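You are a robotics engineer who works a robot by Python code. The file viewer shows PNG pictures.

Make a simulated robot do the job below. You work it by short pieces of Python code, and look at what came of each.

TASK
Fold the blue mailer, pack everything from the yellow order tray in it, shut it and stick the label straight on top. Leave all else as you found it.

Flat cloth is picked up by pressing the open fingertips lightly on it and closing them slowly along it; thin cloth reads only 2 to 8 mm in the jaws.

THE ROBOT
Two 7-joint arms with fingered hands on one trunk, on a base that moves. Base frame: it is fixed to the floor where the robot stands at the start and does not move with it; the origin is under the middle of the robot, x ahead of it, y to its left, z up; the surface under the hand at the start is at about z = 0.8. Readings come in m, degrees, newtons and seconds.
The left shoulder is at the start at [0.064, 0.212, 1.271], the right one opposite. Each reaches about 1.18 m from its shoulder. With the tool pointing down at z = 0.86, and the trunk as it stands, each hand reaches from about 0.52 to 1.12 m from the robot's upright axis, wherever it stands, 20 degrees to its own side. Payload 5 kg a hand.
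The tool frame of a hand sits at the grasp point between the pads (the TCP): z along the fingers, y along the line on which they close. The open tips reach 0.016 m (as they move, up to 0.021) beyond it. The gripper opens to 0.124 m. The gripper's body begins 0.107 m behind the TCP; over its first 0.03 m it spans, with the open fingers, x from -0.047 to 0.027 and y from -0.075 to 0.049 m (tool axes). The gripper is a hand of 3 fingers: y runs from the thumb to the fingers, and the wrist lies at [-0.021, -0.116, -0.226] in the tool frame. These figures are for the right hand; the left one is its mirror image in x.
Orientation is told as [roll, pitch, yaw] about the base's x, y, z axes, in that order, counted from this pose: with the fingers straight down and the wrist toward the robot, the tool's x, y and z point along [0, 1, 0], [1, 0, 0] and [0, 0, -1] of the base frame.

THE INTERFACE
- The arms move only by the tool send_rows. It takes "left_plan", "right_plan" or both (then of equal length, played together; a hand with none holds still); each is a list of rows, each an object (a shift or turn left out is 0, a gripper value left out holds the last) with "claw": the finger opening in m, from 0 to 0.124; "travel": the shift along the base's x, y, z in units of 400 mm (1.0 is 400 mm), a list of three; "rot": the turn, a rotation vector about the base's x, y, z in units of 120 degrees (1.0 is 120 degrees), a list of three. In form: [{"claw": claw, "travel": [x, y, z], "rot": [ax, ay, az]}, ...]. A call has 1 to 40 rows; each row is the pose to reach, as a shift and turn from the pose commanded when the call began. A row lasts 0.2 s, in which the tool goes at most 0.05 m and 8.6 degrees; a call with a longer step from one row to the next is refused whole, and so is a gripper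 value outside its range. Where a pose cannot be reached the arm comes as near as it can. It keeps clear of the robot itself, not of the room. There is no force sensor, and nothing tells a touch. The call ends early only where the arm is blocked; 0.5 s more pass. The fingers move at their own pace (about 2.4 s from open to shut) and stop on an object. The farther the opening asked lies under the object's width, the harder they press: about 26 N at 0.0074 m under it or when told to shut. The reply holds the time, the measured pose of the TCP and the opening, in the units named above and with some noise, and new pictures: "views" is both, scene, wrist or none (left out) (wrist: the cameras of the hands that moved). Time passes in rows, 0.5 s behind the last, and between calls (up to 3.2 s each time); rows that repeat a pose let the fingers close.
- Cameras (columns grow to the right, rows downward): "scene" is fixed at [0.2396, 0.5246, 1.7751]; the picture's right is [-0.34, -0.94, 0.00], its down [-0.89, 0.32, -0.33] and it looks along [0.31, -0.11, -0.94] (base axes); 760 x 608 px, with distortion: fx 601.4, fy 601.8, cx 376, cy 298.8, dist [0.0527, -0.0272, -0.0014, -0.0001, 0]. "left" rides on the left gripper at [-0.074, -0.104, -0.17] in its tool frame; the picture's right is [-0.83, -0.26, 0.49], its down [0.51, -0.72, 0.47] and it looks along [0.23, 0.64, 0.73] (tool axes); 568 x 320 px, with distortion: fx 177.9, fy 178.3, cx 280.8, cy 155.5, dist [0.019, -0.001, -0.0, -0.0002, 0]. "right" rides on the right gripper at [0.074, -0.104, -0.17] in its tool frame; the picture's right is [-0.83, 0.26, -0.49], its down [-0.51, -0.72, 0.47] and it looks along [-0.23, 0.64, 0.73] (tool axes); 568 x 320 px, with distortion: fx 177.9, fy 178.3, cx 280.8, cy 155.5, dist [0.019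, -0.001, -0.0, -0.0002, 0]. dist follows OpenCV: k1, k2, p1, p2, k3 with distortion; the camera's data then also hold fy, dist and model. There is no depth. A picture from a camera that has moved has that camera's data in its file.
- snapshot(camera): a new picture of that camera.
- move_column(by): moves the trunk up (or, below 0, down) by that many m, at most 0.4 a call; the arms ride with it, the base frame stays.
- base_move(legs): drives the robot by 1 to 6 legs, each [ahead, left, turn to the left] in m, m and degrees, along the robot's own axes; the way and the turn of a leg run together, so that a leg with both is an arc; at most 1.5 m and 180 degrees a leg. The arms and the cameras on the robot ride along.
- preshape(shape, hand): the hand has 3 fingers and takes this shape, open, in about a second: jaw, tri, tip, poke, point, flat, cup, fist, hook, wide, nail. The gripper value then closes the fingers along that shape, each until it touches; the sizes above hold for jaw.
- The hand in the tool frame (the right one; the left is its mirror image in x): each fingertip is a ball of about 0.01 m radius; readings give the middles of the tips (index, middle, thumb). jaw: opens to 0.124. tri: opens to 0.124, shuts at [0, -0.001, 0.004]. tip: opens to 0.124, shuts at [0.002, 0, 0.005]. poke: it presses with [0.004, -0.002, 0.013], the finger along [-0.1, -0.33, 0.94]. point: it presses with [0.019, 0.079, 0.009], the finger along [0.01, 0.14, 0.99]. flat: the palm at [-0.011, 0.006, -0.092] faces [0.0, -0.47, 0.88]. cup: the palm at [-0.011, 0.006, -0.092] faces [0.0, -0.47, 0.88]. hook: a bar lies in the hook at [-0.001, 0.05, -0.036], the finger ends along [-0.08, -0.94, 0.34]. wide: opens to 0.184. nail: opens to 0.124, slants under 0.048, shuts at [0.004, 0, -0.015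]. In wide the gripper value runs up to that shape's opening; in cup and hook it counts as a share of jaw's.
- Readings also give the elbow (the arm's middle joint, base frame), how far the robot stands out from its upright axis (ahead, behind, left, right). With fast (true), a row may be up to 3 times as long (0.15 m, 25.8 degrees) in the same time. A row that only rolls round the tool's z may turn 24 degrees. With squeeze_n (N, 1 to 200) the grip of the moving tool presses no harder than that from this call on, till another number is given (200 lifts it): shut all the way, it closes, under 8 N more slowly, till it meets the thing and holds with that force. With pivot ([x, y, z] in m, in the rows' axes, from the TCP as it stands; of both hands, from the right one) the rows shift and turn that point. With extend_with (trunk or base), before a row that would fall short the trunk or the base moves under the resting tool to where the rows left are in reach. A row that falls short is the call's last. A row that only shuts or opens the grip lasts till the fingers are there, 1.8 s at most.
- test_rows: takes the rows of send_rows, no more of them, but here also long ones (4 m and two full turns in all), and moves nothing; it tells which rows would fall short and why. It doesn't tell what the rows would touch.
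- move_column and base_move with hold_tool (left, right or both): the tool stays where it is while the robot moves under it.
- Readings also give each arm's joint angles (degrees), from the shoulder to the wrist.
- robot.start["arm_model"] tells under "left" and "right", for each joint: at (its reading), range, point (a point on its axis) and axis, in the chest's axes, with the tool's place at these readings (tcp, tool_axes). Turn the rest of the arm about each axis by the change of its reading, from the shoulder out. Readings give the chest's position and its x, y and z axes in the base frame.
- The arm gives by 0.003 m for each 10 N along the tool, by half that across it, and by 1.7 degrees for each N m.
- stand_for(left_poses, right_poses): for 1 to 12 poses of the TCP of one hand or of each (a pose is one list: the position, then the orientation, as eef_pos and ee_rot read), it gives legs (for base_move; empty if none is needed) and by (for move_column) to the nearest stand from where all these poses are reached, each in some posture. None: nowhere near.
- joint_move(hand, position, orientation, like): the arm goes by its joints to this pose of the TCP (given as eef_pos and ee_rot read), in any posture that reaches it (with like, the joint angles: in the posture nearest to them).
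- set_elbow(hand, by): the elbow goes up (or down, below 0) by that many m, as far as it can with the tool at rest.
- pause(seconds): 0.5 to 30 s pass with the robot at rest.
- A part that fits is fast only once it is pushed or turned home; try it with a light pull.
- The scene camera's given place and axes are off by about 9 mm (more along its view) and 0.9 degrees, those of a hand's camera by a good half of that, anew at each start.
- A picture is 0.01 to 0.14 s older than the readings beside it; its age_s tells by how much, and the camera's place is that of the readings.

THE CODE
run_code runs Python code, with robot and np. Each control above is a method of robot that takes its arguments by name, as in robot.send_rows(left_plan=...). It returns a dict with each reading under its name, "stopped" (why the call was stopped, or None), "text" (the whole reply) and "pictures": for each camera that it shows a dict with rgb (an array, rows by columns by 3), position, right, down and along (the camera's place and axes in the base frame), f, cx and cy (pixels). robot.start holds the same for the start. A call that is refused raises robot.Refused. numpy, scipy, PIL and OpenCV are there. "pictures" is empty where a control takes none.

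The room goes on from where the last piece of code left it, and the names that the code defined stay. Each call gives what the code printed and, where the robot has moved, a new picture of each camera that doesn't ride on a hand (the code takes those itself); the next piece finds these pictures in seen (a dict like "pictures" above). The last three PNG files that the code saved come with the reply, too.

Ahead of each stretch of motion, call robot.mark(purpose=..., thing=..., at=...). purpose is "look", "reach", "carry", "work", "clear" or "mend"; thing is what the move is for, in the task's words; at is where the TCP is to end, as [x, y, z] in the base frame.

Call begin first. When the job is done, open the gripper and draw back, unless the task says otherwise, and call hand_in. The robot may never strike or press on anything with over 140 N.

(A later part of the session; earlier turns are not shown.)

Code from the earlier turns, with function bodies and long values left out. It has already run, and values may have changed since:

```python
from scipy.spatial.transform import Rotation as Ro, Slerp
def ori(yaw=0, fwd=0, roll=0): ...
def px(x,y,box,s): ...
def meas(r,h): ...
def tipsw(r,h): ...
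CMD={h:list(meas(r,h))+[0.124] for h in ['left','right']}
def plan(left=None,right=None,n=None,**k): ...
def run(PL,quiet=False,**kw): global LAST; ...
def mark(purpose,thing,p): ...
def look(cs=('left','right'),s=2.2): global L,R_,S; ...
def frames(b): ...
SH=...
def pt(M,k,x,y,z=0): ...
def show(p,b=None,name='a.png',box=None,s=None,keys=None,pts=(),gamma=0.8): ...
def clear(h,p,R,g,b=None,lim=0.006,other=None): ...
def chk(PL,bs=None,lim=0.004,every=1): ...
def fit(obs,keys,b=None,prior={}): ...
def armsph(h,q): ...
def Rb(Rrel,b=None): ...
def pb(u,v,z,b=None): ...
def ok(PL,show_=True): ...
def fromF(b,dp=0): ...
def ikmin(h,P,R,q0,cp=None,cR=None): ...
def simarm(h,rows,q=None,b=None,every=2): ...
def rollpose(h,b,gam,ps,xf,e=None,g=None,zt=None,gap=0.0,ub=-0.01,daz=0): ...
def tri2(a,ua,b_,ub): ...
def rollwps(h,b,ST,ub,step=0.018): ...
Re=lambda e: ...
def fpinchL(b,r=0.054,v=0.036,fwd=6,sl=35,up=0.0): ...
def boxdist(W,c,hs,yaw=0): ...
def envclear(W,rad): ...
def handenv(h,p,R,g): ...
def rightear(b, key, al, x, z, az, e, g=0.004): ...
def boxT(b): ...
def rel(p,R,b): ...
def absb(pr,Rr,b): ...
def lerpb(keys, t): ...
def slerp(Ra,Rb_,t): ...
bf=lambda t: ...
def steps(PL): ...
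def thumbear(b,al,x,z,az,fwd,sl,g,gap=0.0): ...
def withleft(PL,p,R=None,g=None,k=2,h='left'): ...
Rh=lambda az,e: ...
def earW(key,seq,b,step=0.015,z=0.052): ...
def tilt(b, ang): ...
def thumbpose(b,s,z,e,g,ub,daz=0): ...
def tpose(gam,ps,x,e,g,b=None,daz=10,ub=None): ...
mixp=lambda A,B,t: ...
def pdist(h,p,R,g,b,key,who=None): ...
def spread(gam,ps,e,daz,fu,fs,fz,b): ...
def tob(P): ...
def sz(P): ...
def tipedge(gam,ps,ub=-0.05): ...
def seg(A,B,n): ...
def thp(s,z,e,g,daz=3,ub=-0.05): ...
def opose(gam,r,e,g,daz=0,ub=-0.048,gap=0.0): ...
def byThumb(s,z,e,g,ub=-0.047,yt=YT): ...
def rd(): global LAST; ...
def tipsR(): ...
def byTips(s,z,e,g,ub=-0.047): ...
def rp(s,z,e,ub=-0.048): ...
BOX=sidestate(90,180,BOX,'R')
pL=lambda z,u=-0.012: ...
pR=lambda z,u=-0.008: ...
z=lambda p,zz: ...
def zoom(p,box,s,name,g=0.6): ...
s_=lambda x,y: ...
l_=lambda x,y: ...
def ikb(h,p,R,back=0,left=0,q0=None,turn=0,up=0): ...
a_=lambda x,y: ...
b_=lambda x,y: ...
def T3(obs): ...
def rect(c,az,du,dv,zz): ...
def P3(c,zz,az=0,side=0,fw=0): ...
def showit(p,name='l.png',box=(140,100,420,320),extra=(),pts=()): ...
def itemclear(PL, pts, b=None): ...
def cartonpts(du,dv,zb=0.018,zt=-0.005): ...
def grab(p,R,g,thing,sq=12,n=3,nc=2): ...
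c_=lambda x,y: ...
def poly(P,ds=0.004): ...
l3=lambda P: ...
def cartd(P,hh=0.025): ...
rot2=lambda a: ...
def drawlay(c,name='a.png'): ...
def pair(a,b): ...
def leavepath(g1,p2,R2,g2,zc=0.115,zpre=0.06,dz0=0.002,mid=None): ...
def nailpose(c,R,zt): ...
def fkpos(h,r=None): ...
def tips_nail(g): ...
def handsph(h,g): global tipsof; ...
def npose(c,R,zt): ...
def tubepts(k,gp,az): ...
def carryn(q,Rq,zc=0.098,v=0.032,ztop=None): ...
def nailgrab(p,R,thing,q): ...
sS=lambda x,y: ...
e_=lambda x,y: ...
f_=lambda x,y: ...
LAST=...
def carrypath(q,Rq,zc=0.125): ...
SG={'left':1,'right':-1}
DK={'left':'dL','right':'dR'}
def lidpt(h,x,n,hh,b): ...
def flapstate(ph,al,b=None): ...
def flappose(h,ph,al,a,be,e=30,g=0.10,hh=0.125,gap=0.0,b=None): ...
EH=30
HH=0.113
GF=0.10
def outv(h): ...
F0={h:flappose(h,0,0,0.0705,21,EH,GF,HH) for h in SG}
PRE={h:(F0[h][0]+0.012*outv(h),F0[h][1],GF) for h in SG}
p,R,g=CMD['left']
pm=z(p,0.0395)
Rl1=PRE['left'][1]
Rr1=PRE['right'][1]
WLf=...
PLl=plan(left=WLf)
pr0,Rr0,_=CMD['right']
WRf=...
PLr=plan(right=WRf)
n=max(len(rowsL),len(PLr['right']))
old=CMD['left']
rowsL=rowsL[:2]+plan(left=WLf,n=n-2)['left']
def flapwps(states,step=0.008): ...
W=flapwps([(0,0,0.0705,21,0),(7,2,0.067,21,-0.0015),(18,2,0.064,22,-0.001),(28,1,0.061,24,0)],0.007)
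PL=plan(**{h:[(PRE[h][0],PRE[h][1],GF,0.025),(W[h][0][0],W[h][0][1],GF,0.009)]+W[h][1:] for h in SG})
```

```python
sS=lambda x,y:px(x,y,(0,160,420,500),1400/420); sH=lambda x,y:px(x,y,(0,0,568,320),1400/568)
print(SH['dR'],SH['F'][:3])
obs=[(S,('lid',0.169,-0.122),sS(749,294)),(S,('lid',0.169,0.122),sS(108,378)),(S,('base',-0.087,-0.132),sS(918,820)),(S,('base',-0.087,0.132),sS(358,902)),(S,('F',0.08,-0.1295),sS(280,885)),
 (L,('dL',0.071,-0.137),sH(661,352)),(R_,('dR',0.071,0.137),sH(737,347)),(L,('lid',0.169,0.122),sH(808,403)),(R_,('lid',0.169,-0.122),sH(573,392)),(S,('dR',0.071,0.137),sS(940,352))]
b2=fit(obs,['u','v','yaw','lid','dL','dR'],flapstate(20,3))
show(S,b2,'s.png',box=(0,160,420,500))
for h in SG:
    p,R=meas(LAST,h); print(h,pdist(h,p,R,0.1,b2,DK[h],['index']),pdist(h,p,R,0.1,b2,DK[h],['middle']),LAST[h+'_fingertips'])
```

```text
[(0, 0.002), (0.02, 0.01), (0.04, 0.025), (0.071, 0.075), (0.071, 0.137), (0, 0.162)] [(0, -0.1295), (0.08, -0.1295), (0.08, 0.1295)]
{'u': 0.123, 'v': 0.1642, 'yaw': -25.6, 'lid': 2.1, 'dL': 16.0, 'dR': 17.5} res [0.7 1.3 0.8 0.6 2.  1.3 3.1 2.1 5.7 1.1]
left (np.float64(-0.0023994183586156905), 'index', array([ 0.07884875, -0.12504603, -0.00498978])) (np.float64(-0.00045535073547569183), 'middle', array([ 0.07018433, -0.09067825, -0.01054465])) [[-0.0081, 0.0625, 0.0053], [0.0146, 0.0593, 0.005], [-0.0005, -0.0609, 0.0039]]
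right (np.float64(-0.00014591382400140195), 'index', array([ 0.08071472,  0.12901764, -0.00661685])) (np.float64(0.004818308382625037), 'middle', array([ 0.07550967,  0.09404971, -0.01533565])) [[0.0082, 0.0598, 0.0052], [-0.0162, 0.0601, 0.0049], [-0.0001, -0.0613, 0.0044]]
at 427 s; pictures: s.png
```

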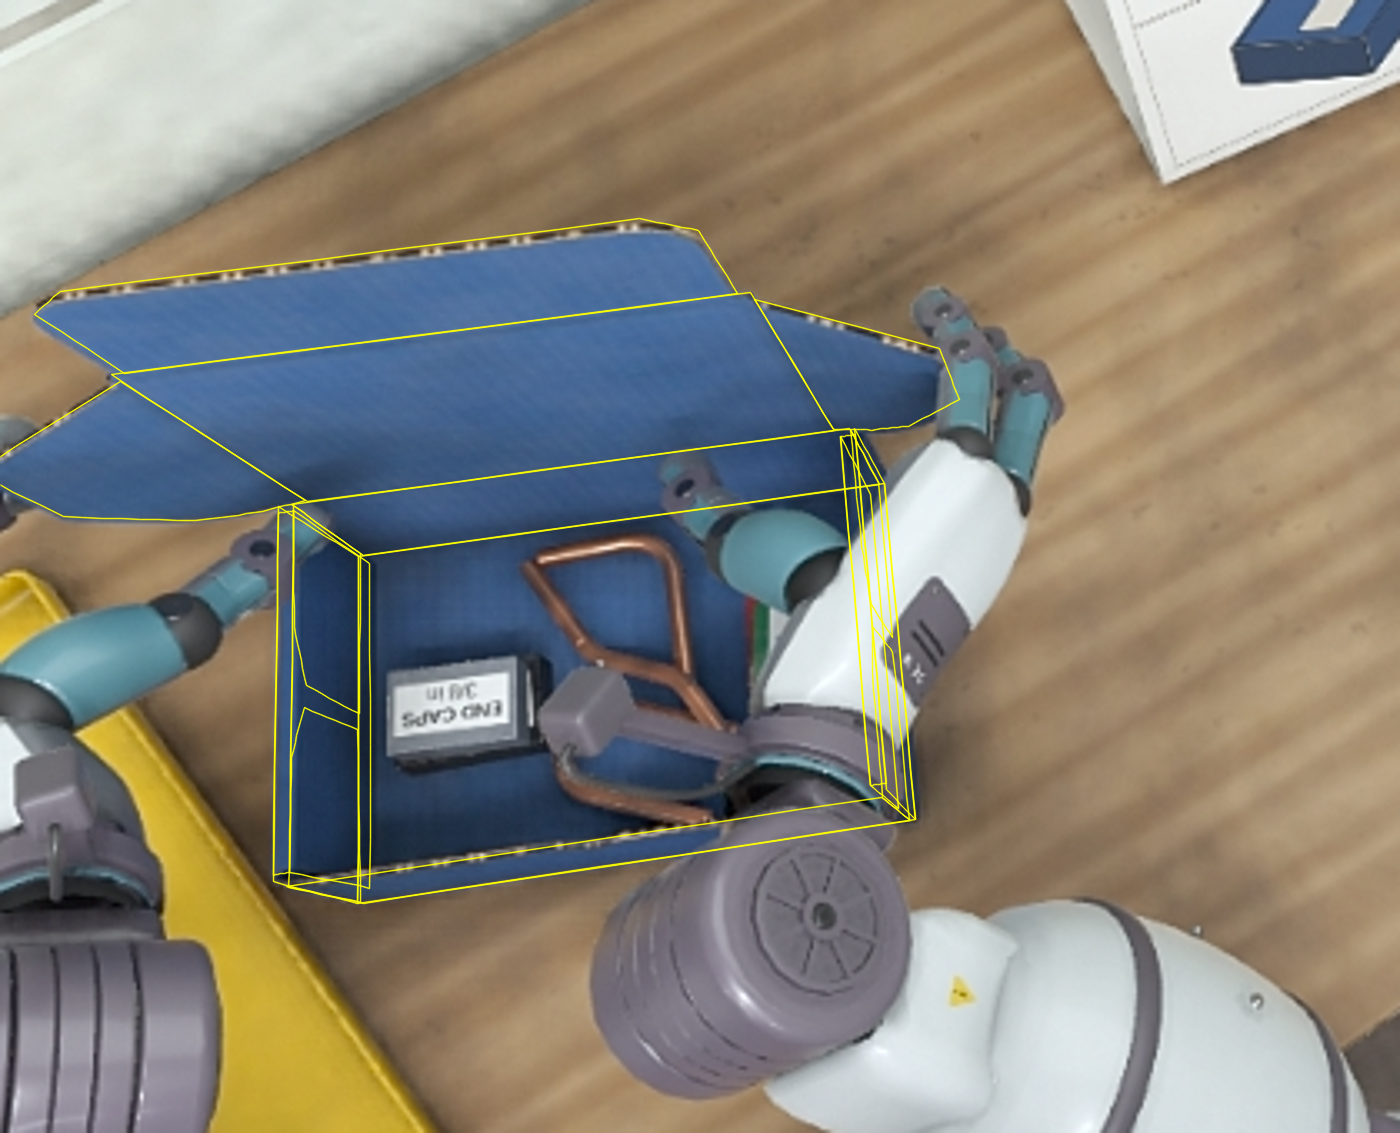

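```python
BOX.update({k:b2[k] for k in ('u','v','yaw')})
W=flapwps([(34,1,0.060,25,0),(50,1,0.055,32,0),(66,1,0.053,39,0)],0.009)
print(tob(CMD['right'][0]).round(4),[tob(w[0]).round(4) for w in W['right']])
PL=plan(**W); print(len(PL['left'])); steps(PL)
if ok(PL):
    mark('work','blue mailer: dust flaps',PL['right'][-1][0]); r=run(PL); look(()); bb=flapstate(66,1)
    show(L,bb,'l.png'); show(R_,bb,'r.png'); show(S,bb,'s.png',box=(0,160,420,500))
```

```text
[ 0.0581 -0.1335  0.1886] [array([ 0.0353, -0.1306,  0.1885]), array([ 0.0146, -0.1206,  0.1884]), array([-0.0008, -0.1122,  0.1884])]
8
left max step 0.0077 3.1
right max step 0.0079 3.2
every row is in reach
["left joints allow a turn about the tool's z of: [350.0, -110.0]", "right joints allow a turn about the tool's z of: [70.0, -360.0]"]
t 429.5 stopped None
left pos [0.1709 0.2658 0.1872] err mm [ 0.3  0.1 -1.2] rot err [ 0.2 -0.   0.2] w 0.1013 q [45.8, 38.3, -27.1, 119.0, 16.0, -55.0, 102.6] elbow [-0.3   0.71  0.12]
   tips [[0.23, 0.2839, 0.1925], [0.2248, 0.2951, 0.1715], [0.1176, 0.2362, 0.1856]]
right pos [0.0745 0.062  0.1861] err mm [ 0.8 -1.3 -2.3] rot err [-0.4  0.2 -0. ] w 0.1 q [40.2, 14.4, -33.4, 126.5, -30.4, -88.0, 115.7] elbow [-0.45 -0.08  0.03]
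   tips [[0.0975, 0.0038, 0.1917], [0.0844, 0.0023, 0.1699], [0.064, 0.1225, 0.1835]]
at 429 s; pictures: scene, l.png, r.png, s.png
```

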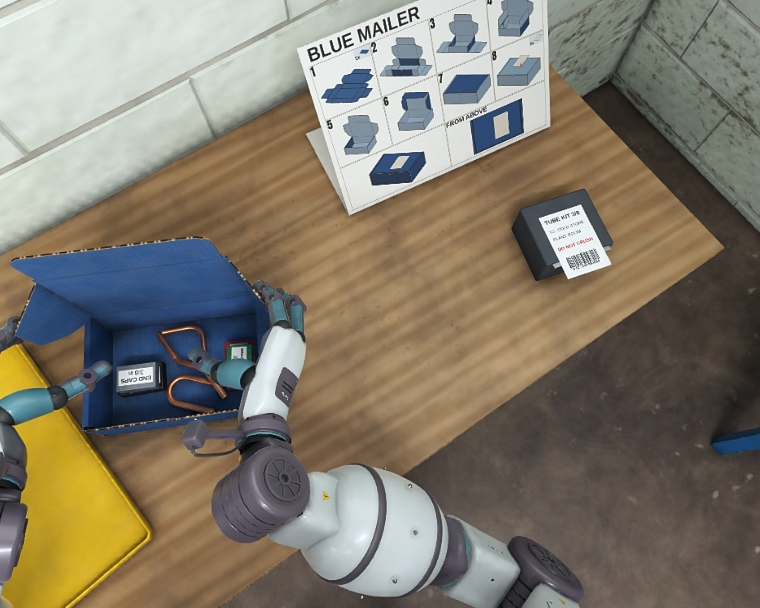

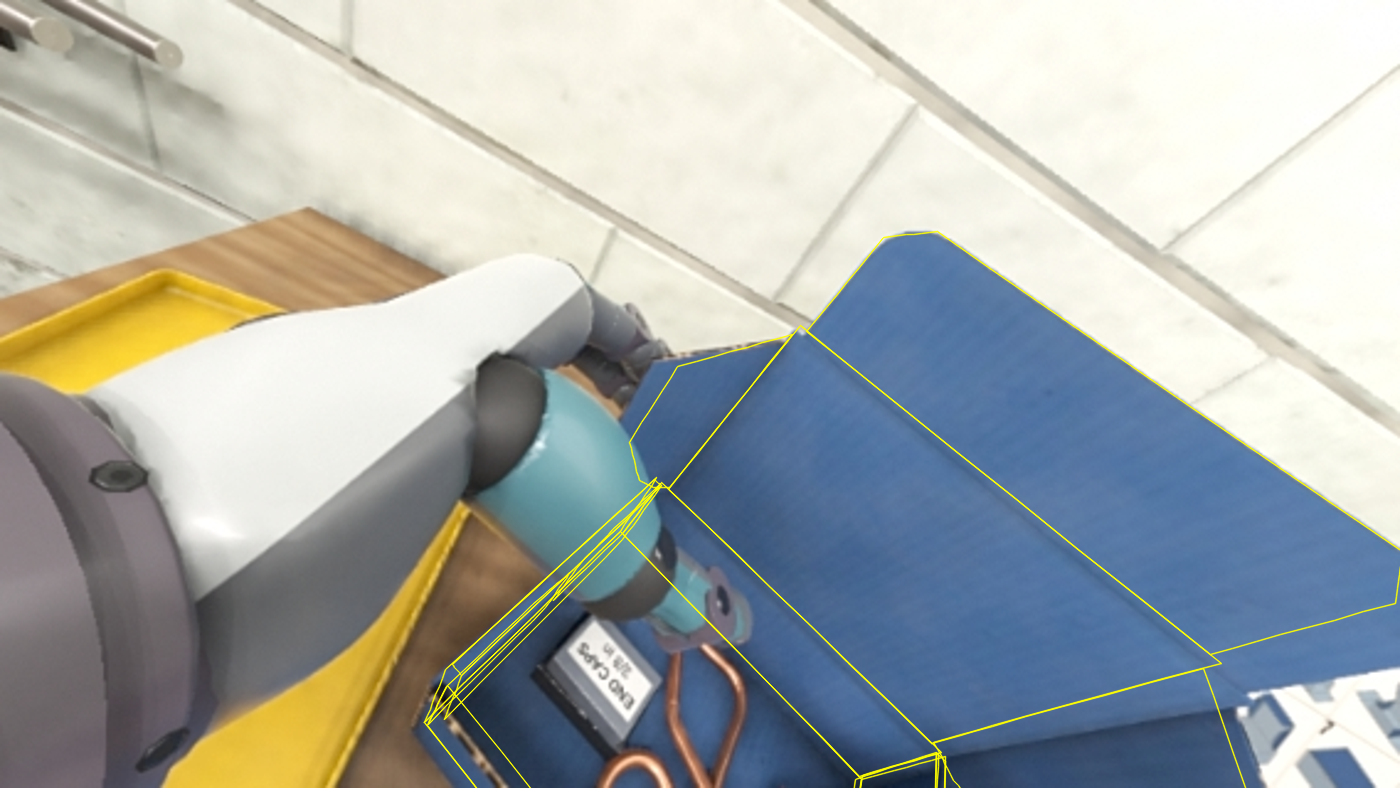

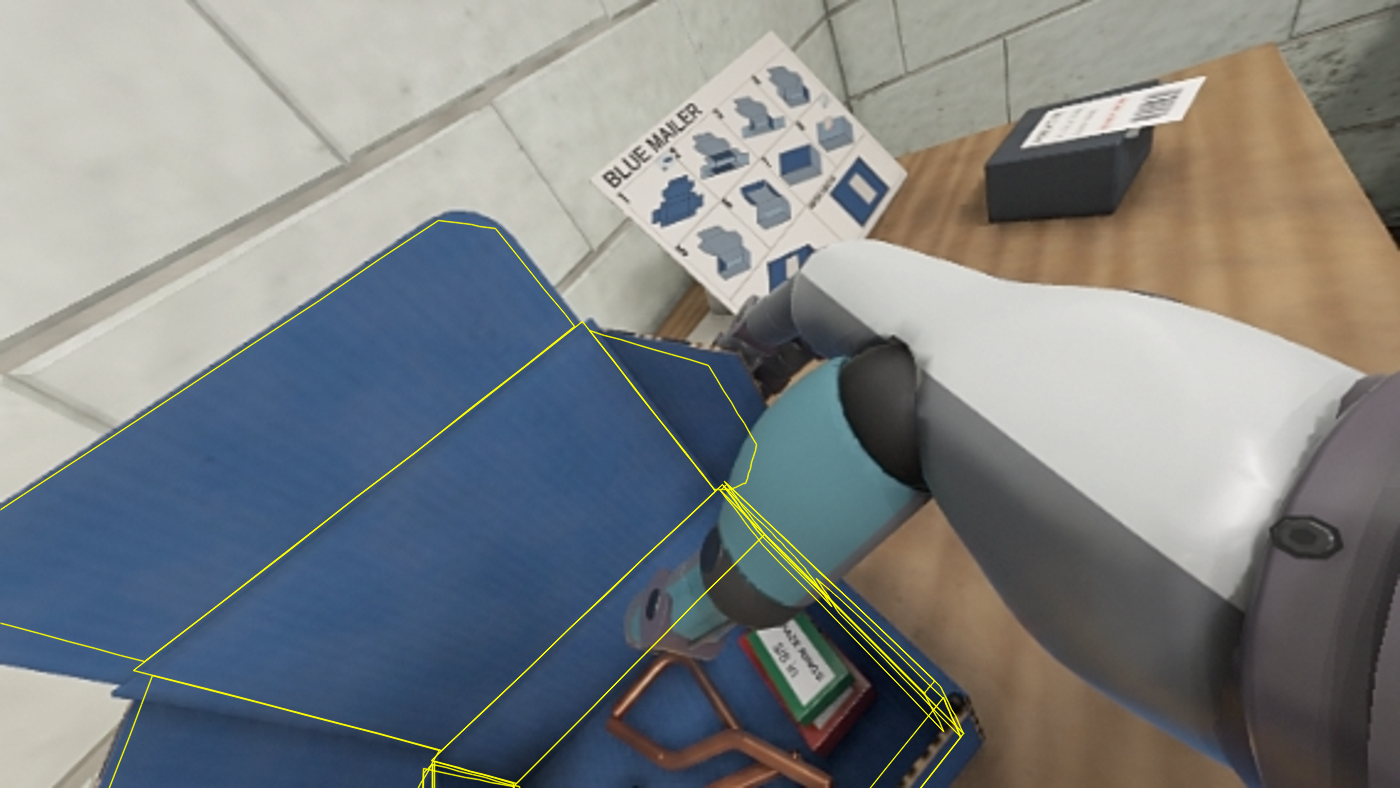

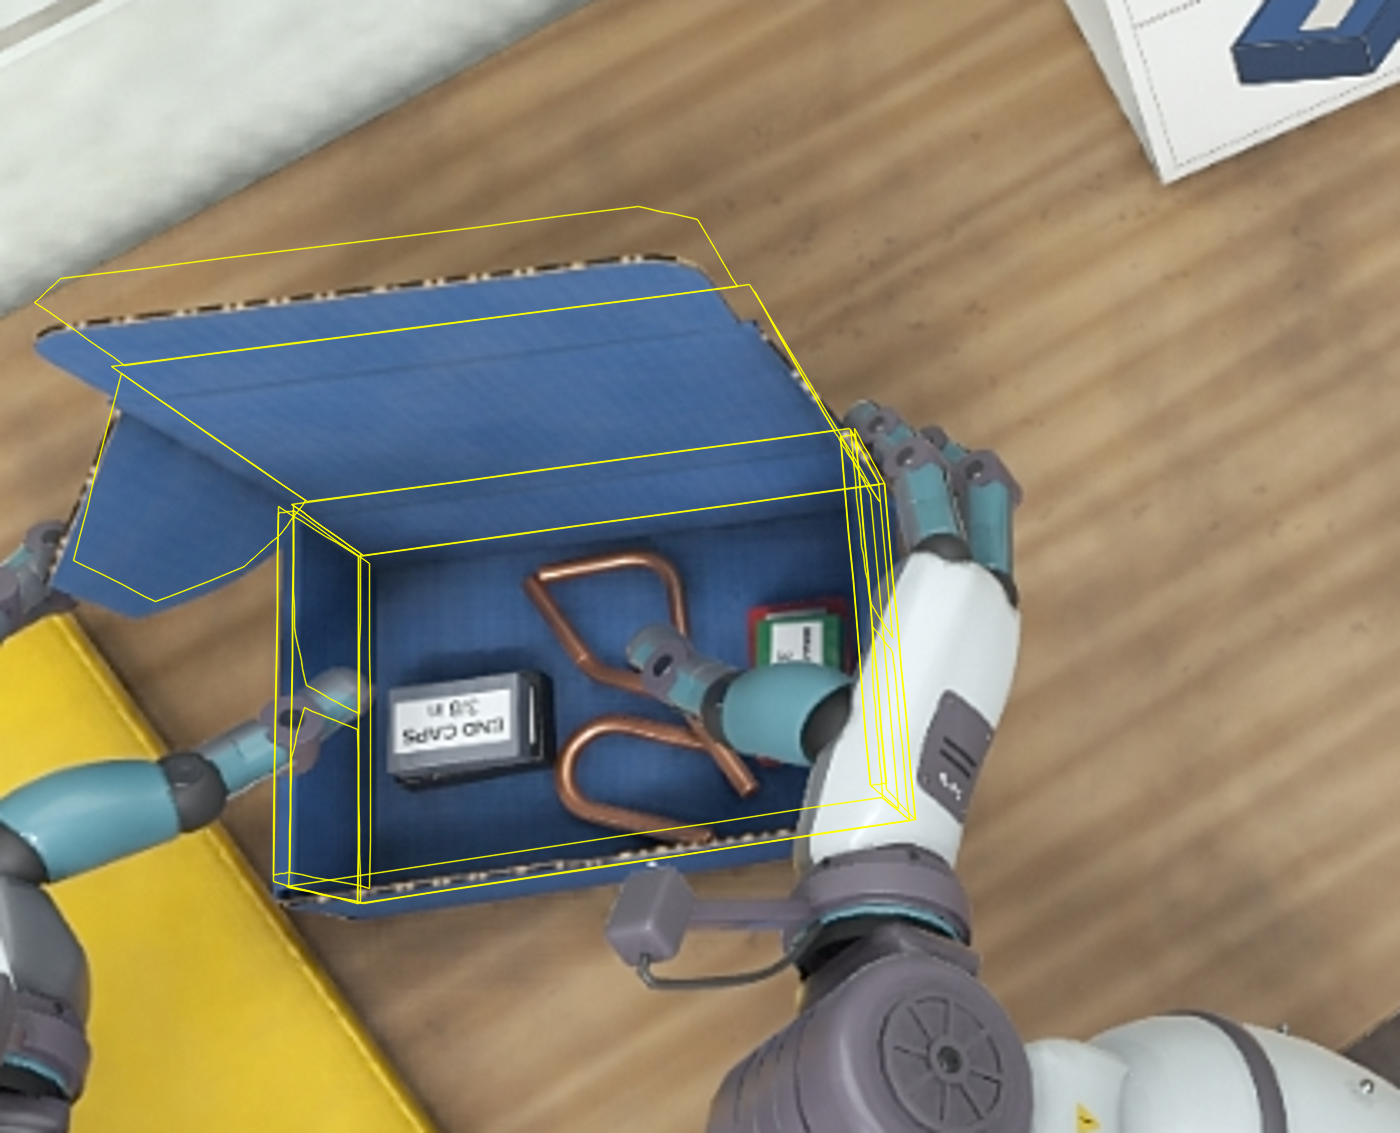

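```python
obs=[(S,('lid',0.169,-0.122),sS(754,320)),(S,('lid',0.169,0.122),sS(110,404)),(S,('base',-0.087,0.132),sS(356,918)),(S,('F',0.08,-0.1295),sS(284,903)),
 (L,('dL',0.071,-0.137),sH(654,362)),(R_,('dR',0.071,0.137),sH(739,354)),(L,('lid',0.169,0.122),sH(799,327)),(R_,('lid',0.169,-0.122),sH(593,320)),(S,('dL',0.071,-0.137),sS(52,582)),(S,('dL',0.071,-0.075),sS(135,616)),(L,('lid',0.169,-0.122),sH(1250,697)),(R_,('lid',0.169,0.122),sH(112,693))]
b2=fit(obs,['u','v','yaw','lid','dL','dR'],flapstate(60,3))
for h in SG:
    p,R=meas(LAST,h); print(h,pdist(h,p,R,0.1,b2,DK[h],['index']),pdist(h,p,R,0.1,b2,DK[h],['middle']))
    M=frames(b2); print('  tip in flap',((tipsw(LAST,h)[0]-M[DK[h]][:3,3])@M[DK[h]][:3,:3]).round(3))
BOX.update({k:b2[k] for k in ('u','v','yaw')})
W=flapwps([(75,2,0.050,43,0),(90,2,0.050,48,0),(101,2,0.050,51,0)],0.008)
print(tob(CMD['right'][0]).round(4),[tob(w[0]).round(4) for w in W['right']])
PL=plan(**W); print(len(PL['left'])); steps(PL); chk(PL,flapstate(100,2),lim=-0.05)
if ok(PL):
    mark('work','blue mailer: dust flaps',PL['right'][-1][0]); r=run(PL); look(()); bb=flapstate(101,2)
    show(L,bb,'l.png'); show(R_,bb,'r.png'); show(S,bb,'s.png',box=(0,160,420,500))
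```

```text
{'u': 0.1149, 'v': 0.1676, 'yaw': -26.2, 'lid': 3.1, 'dL': 56.9, 'dR': 53.4} res [0.8 1.9 0.5 0.4 0.5 0.6 2.9 2.8 0.3 0.2 2.8 3.1]
left (np.float64(-0.001334177403521218), 'index', array([ 0.04534968, -0.11312369, -0.00966582])) (np.float64(-0.0006913643290660373), 'middle', array([ 0.05826389, -0.0919591 , -0.01030864]))
  tip in flap [ 0.044 -0.113 -0.011]
right (np.float64(-0.0025754389217369613), 'index', array([ 0.04146777,  0.11203111, -0.00842456])) (np.float64(-0.0023486373936152426), 'middle', array([ 0.05441711,  0.09087944, -0.00865136]))
  tip in flap [ 0.041  0.112 -0.01 ]
[ 0.0091 -0.1117  0.1884] [array([-0.0071, -0.1073,  0.1876]), array([-0.0148, -0.099 ,  0.1874]), array([-0.0177, -0.0919,  0.1874])]
5
left max step 0.0067 2.9
right max step 0.0071 3.1
every row is in reach
["left joints allow a turn about the tool's z of: [350.0, -110.0]", "right joints allow a turn about the tool's z of: [70.0, -360.0]"]
t 431.0 stopped None
left pos [0.1412 0.2582 0.1865] err mm [ 1.5  0.4 -0.9] rot err [ 0.2 -0.1  0.3] w 0.1 q [47.1, 45.4, -30.0, 118.8, 31.1, -45.3, 93.7] elbow [-0.3   0.75  0.16]
   tips [[0.201, 0.2634, 0.1911], [0.1977, 0.2744, 0.1716], [0.0827, 0.2409, 0.1849]]
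right pos [0.0587 0.0917 0.186 ] err mm [ 0.2 -1.1 -1.4] rot err [-0.1 -0.  -0.3] w 0.0996 q [38.7, 18.5, -33.8, 129.8, -21.5, -81.8, 112.9] elbow [-0.47 -0.12  0.03]
   tips [[0.0907, 0.0416, 0.1902], [0.0808, 0.0356, 0.1709], [0.0367, 0.1491, 0.1836]]
at 431 s; pictures: scene, l.png, r.png, s.png
```

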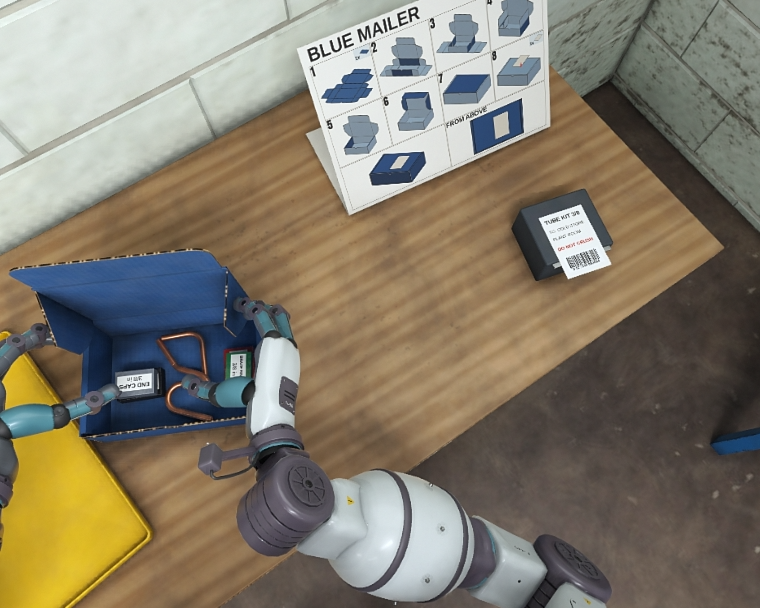

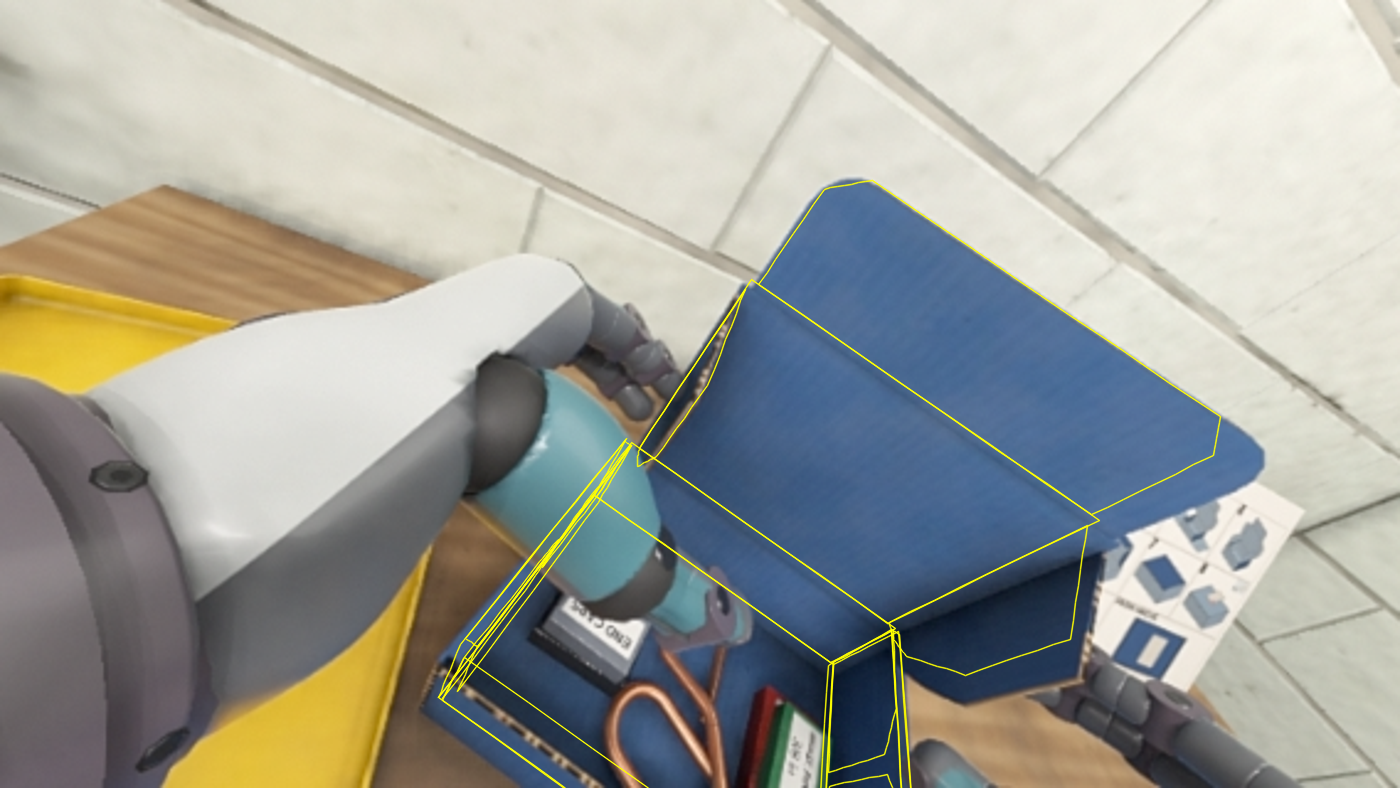

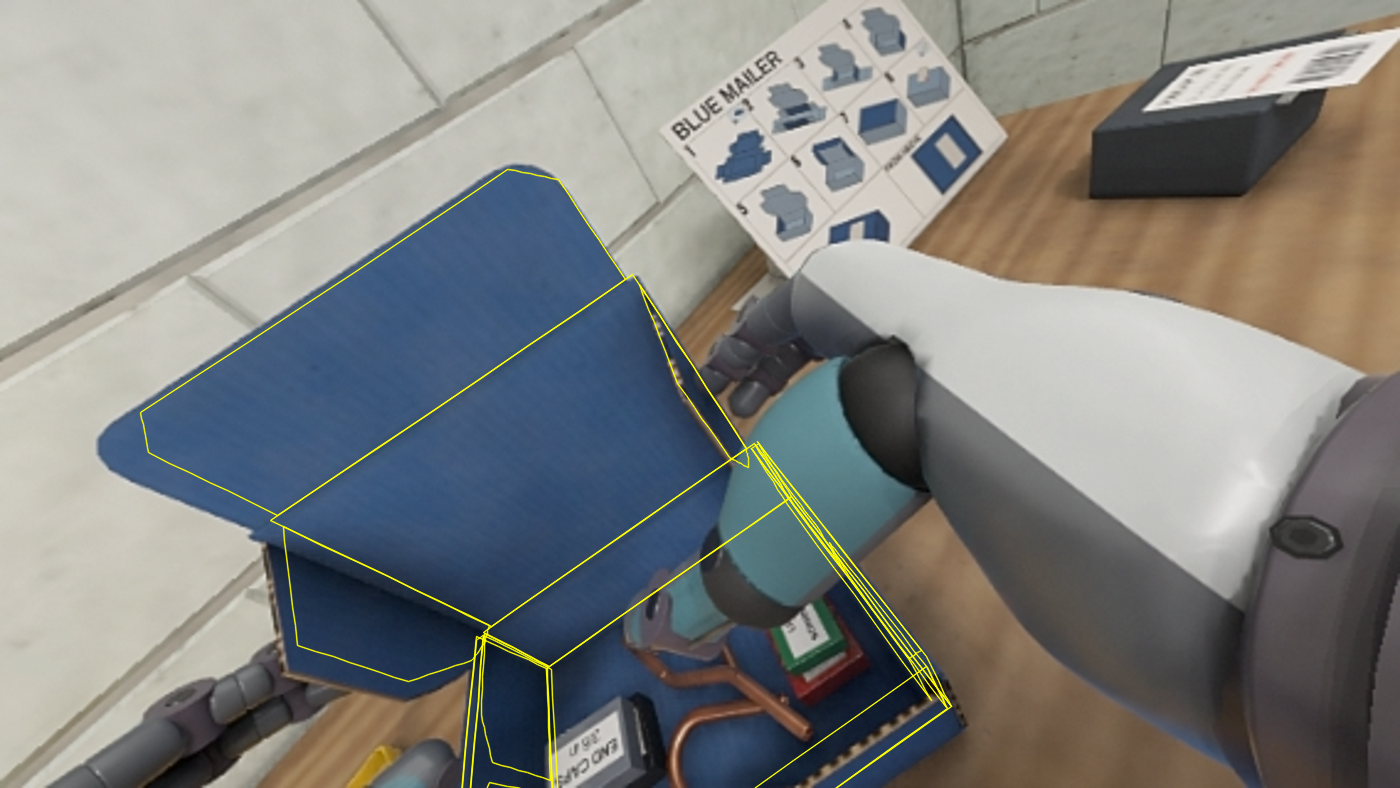

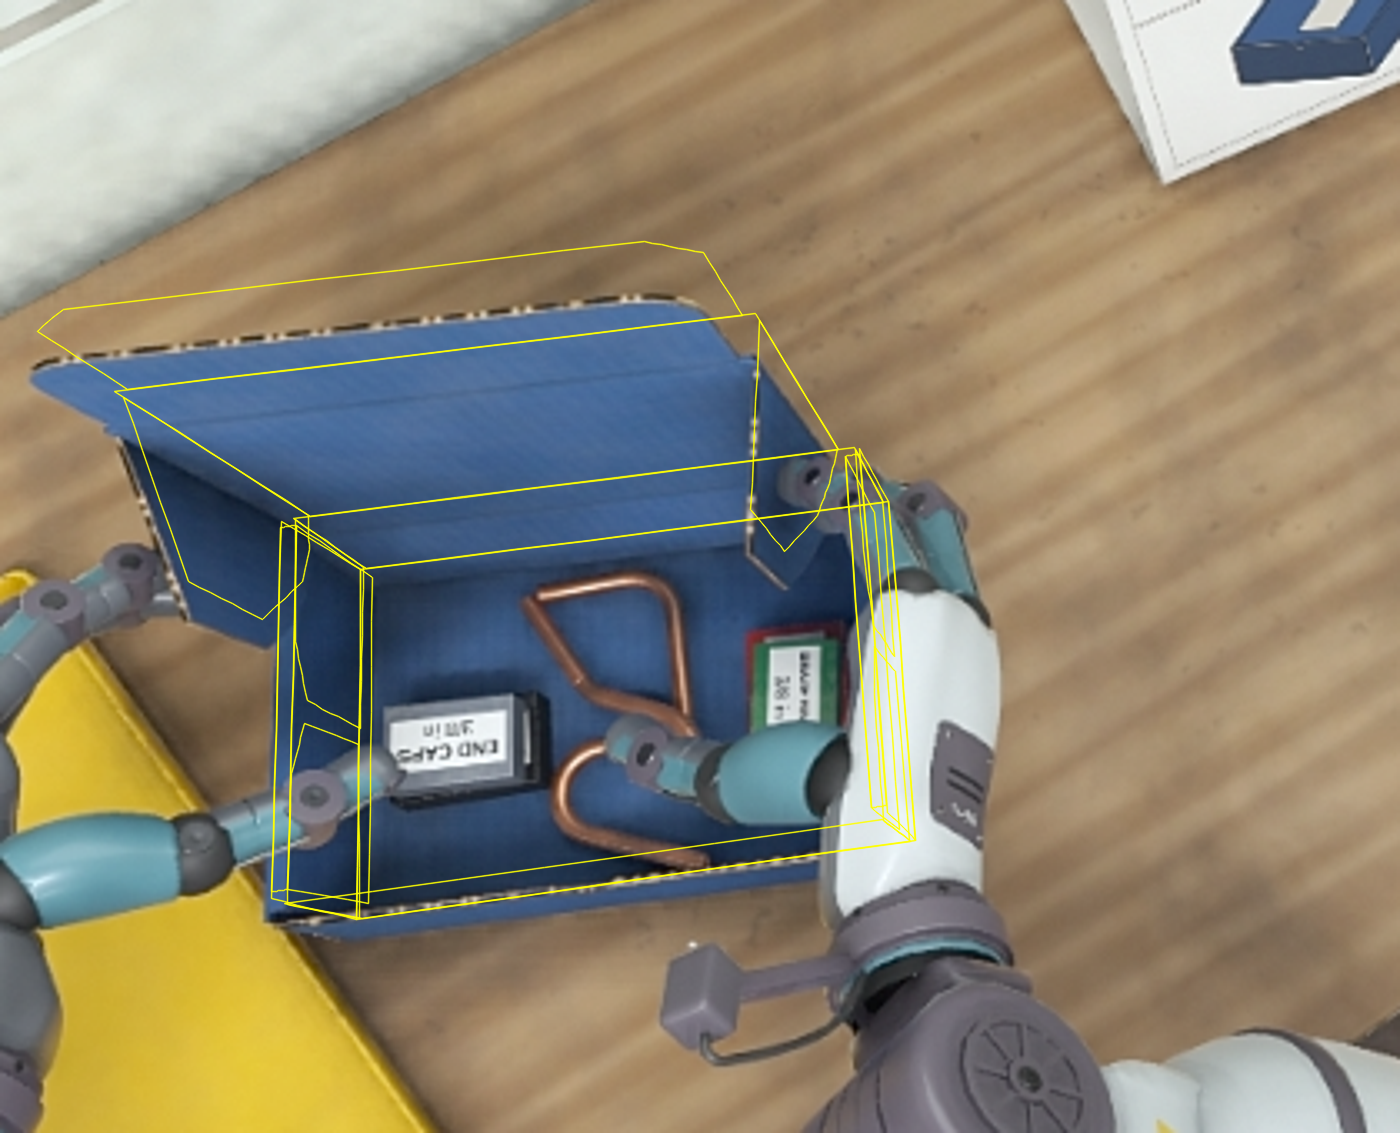

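```python
obs=[(S,('lid',0.169,-0.122),sS(754,355)),(S,('lid',0.169,0.122),sS(105,428)),(S,('base',-0.087,0.132),sS(347,940)),(S,('F',0.08,-0.1295),sS(276,926)),
 (S,('dR',0.071,0.137),sS(747,553)),(S,('dR',0.071,0.075),sS(786,588)),(S,('dL',0.071,-0.137),sS(186,618)),(S,('dL',0.071,-0.075),sS(268,648)),(L,('lid',0.169,0.122),sH(745,282)),(R_,('lid',0.169,-0.122),sH(636,274)),(L,('dR',0.071,0.137),sH(1083,683)),(R_,('dL',0.071,-0.137),sH(284,677)),(L,('dR',0.071,0.075),sH(966,706)),(R_,('dL',0.071,-0.075),sH(415,699))]
b2=fit(obs,['u','v','yaw','lid','dL','dR'],flapstate(100,4))
TIP={}
for h in SG:
    M=frames(b2); TIP[h]=((tipsw(LAST,h)[0]-M[DK[h]][:3,3])@M[DK[h]][:3,:3]); print(h,'tip in flap',TIP[h].round(3))
BOX.update(b2); print('corner',pt(frames(BOX),'base',-0.087,0.132).round(3))
def lower(al,du=0,dh=0,ph=None):
    bb=dict(BOX,lid=al); bb['u'],bb['v']=pb(du,0,0)[:2]; o={}
    M0=frames(BOX); M=frames(bb)
    for h in SG:
        t=TIP[h]+[0,dh*np.sign(TIP[h][1]),0]
        o[h]=(CMD[h][0]+pt(M,DK[h],*t)-pt(M0,DK[h],*TIP[h]),CMD[h][1],GF)
    return o,bb
for al,du,dh in [(15,0.002,-0.002),(30,0.005,-0.003),(45,0.008,-0.003),(52,0.009,-0.003),(56,0.009,-0.003)]:
    o,bb=lower(al,du,dh)
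    for h,h2 in (('left','right'),('right','left')):
        q=ikmin(h,o[h][0],o[h][1],LAST[h+'_joint angles']); A,ra=armsph(h,q[0])
        print(al,h,tob(o[h][0]).round(3),clear(h,*o[h],bb,0.025,o[h2]),q[0].astype(int),q[3].round(2),round(envclear(A,ra).min()*1000))
```

```text
{'u': 0.1058, 'v': 0.1751, 'yaw': -27.2, 'lid': 3.8, 'dL': 103.2, 'dR': 99.2} res [1.  1.2 0.2 0.5 2.1 0.5 1.5 0.9 1.3 4.7 2.6 2.6 0.8 3.8]
left tip in flap [ 0.037 -0.112 -0.009]
right tip in flap [ 0.034  0.111 -0.009]
corner [0.089 0.332 0.001]
15 left [-0.026  0.089  0.175] {'dL': ('index', -3)} [ 44  46 -29 120  30 -43  94] [-0.32  0.77  0.16] 110
15 right [-0.023 -0.095  0.175] {'lid': ('index', 23), 'dR': ('index', -2)} [ 36  18 -34 131 -23 -81 113] [-0.48 -0.11  0.03] 122
30 left [-0.045  0.089  0.154] {'dL': ('index', -3)} [ 39  47 -28 121  28 -41  95] [-0.34  0.78  0.16] 97
30 right [-0.042 -0.095  0.156] {'lid': ('index', 22), 'dR': ('index', -3)} [ 33  19 -36 131 -25 -80 115] [-0.51 -0.11  0.02] 118
45 left [-0.059  0.089  0.129] {'eFL': ('middle', 25), 'dL': ('index', -3), 'oL': ('middle', 20), 'sL': ('middle', 20), 'iL': ('middle', 20)} [ 36  47 -27 121  26 -39  95] [-0.36  0.78  0.15] 80
45 right [-0.056 -0.095  0.131] {'lid': ('index', 22), 'dR': ('index', -3), 'oR': ('middle', 22), 'sR': ('middle', 22), 'iR': ('middle', 24)} [ 30  19 -37 131 -28 -78 117] [-0.53 -0.11  0.02] 112
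52 left [-0.064  0.089  0.116] {'eFL': ('middle', 11), 'dL': ('index', -3), 'oL': ('middle', 7), 'sL': ('middle', 7), 'iL': ('middle', 7)} [ 34  47 -27 121  25 -37  94] [-0.37  0.78  0.15] 70
52 right [-0.061 -0.095  0.119] {'lid': ('index', 21), 'eFR': ('middle', 15), 'dR': ('index', -3), 'oR': ('middle', 10), 'sR': ('middle', 10), 'iR': ('middle', 12)} [ 29  19 -38 130 -29 -76 118] [-0.54 -0.11  0.02] 109
56 left [-0.066  0.089  0.109] {'lid': ('index', 25), 'eFL': ('middle', 3), 'dL': ('index', -3), 'oL': ('middle', 0), 'sL': ('middle', -1), 'iL': ('middle', -1)} [ 34  47 -27 120  25 -36  94] [-0.37  0.78  0.15] 65
56 right [-0.064 -0.095  0.111] {'lid': ('index', 21), 'eFR': ('middle', 7), 'dR': ('index', -3), 'oR': ('middle', 2), 'sR': ('middle', 2), 'iR': ('middle', 5)} [ 29  20 -38 130 -30 -76 119] [-0.54 -0.11  0.02] 108
at 431 s; pictures: none, as the robot has not moved
```

```python
LOW={al:lower(al,du,dh) for al,du,dh in [(10,0.002,-0.002),(20,0.004,-0.003),(30,0.006,-0.003),(42,0.008,-0.003),(53,0.009,-0.003)]}
PL=plan(**{h:[LOW[a][0][h]+(0.011,) for a in (10,20,30)] for h in SG}); print(len(PL['left'])); steps(PL)
if ok(PL):
    mark('work','blue mailer: lid',PL['right'][-1][0]); r=run(PL); look(()); bb=LOW[30][1]
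    show(L,bb,'l.png'); show(R_,bb,'r.png'); show(S,bb,'s.png',box=(0,160,420,500))
```

```text
5
left max step 0.0099 0.0
right max step 0.0097 0.0
every row is in reach
["left joints allow a turn about the tool's z of: [350.0, -110.0]", "right joints allow a turn about the tool's z of: [70.0, -360.0]"]
t 432.5 stopped None
left pos [0.1075 0.2754 0.1522] err mm [ 0.5  0.8 -2. ] rot err [ 0.1 -0.1  0.2] w 0.0996 q [40.5, 47.8, -28.6, 121.5, 28.0, -41.7, 95.5] elbow [-0.33  0.78  0.16]
   tips [[0.1673, 0.2804, 0.1568], [0.1641, 0.2914, 0.1373], [0.049, 0.2581, 0.1506]]
right pos [0.0267 0.1096 0.1539] err mm [ 0.8 -0.  -1.7] rot err [-0.4  0.1 -0. ] w 0.1003 q [33.8, 19.1, -36.3, 131.6, -26.1, -79.9, 115.1] elbow [-0.5  -0.11  0.02]
   tips [[0.0578, 0.0606, 0.1584], [0.0491, 0.0535, 0.139], [0.0044, 0.1668, 0.1513]]
at 433 s; pictures: scene, l.png, r.png, s.png
```

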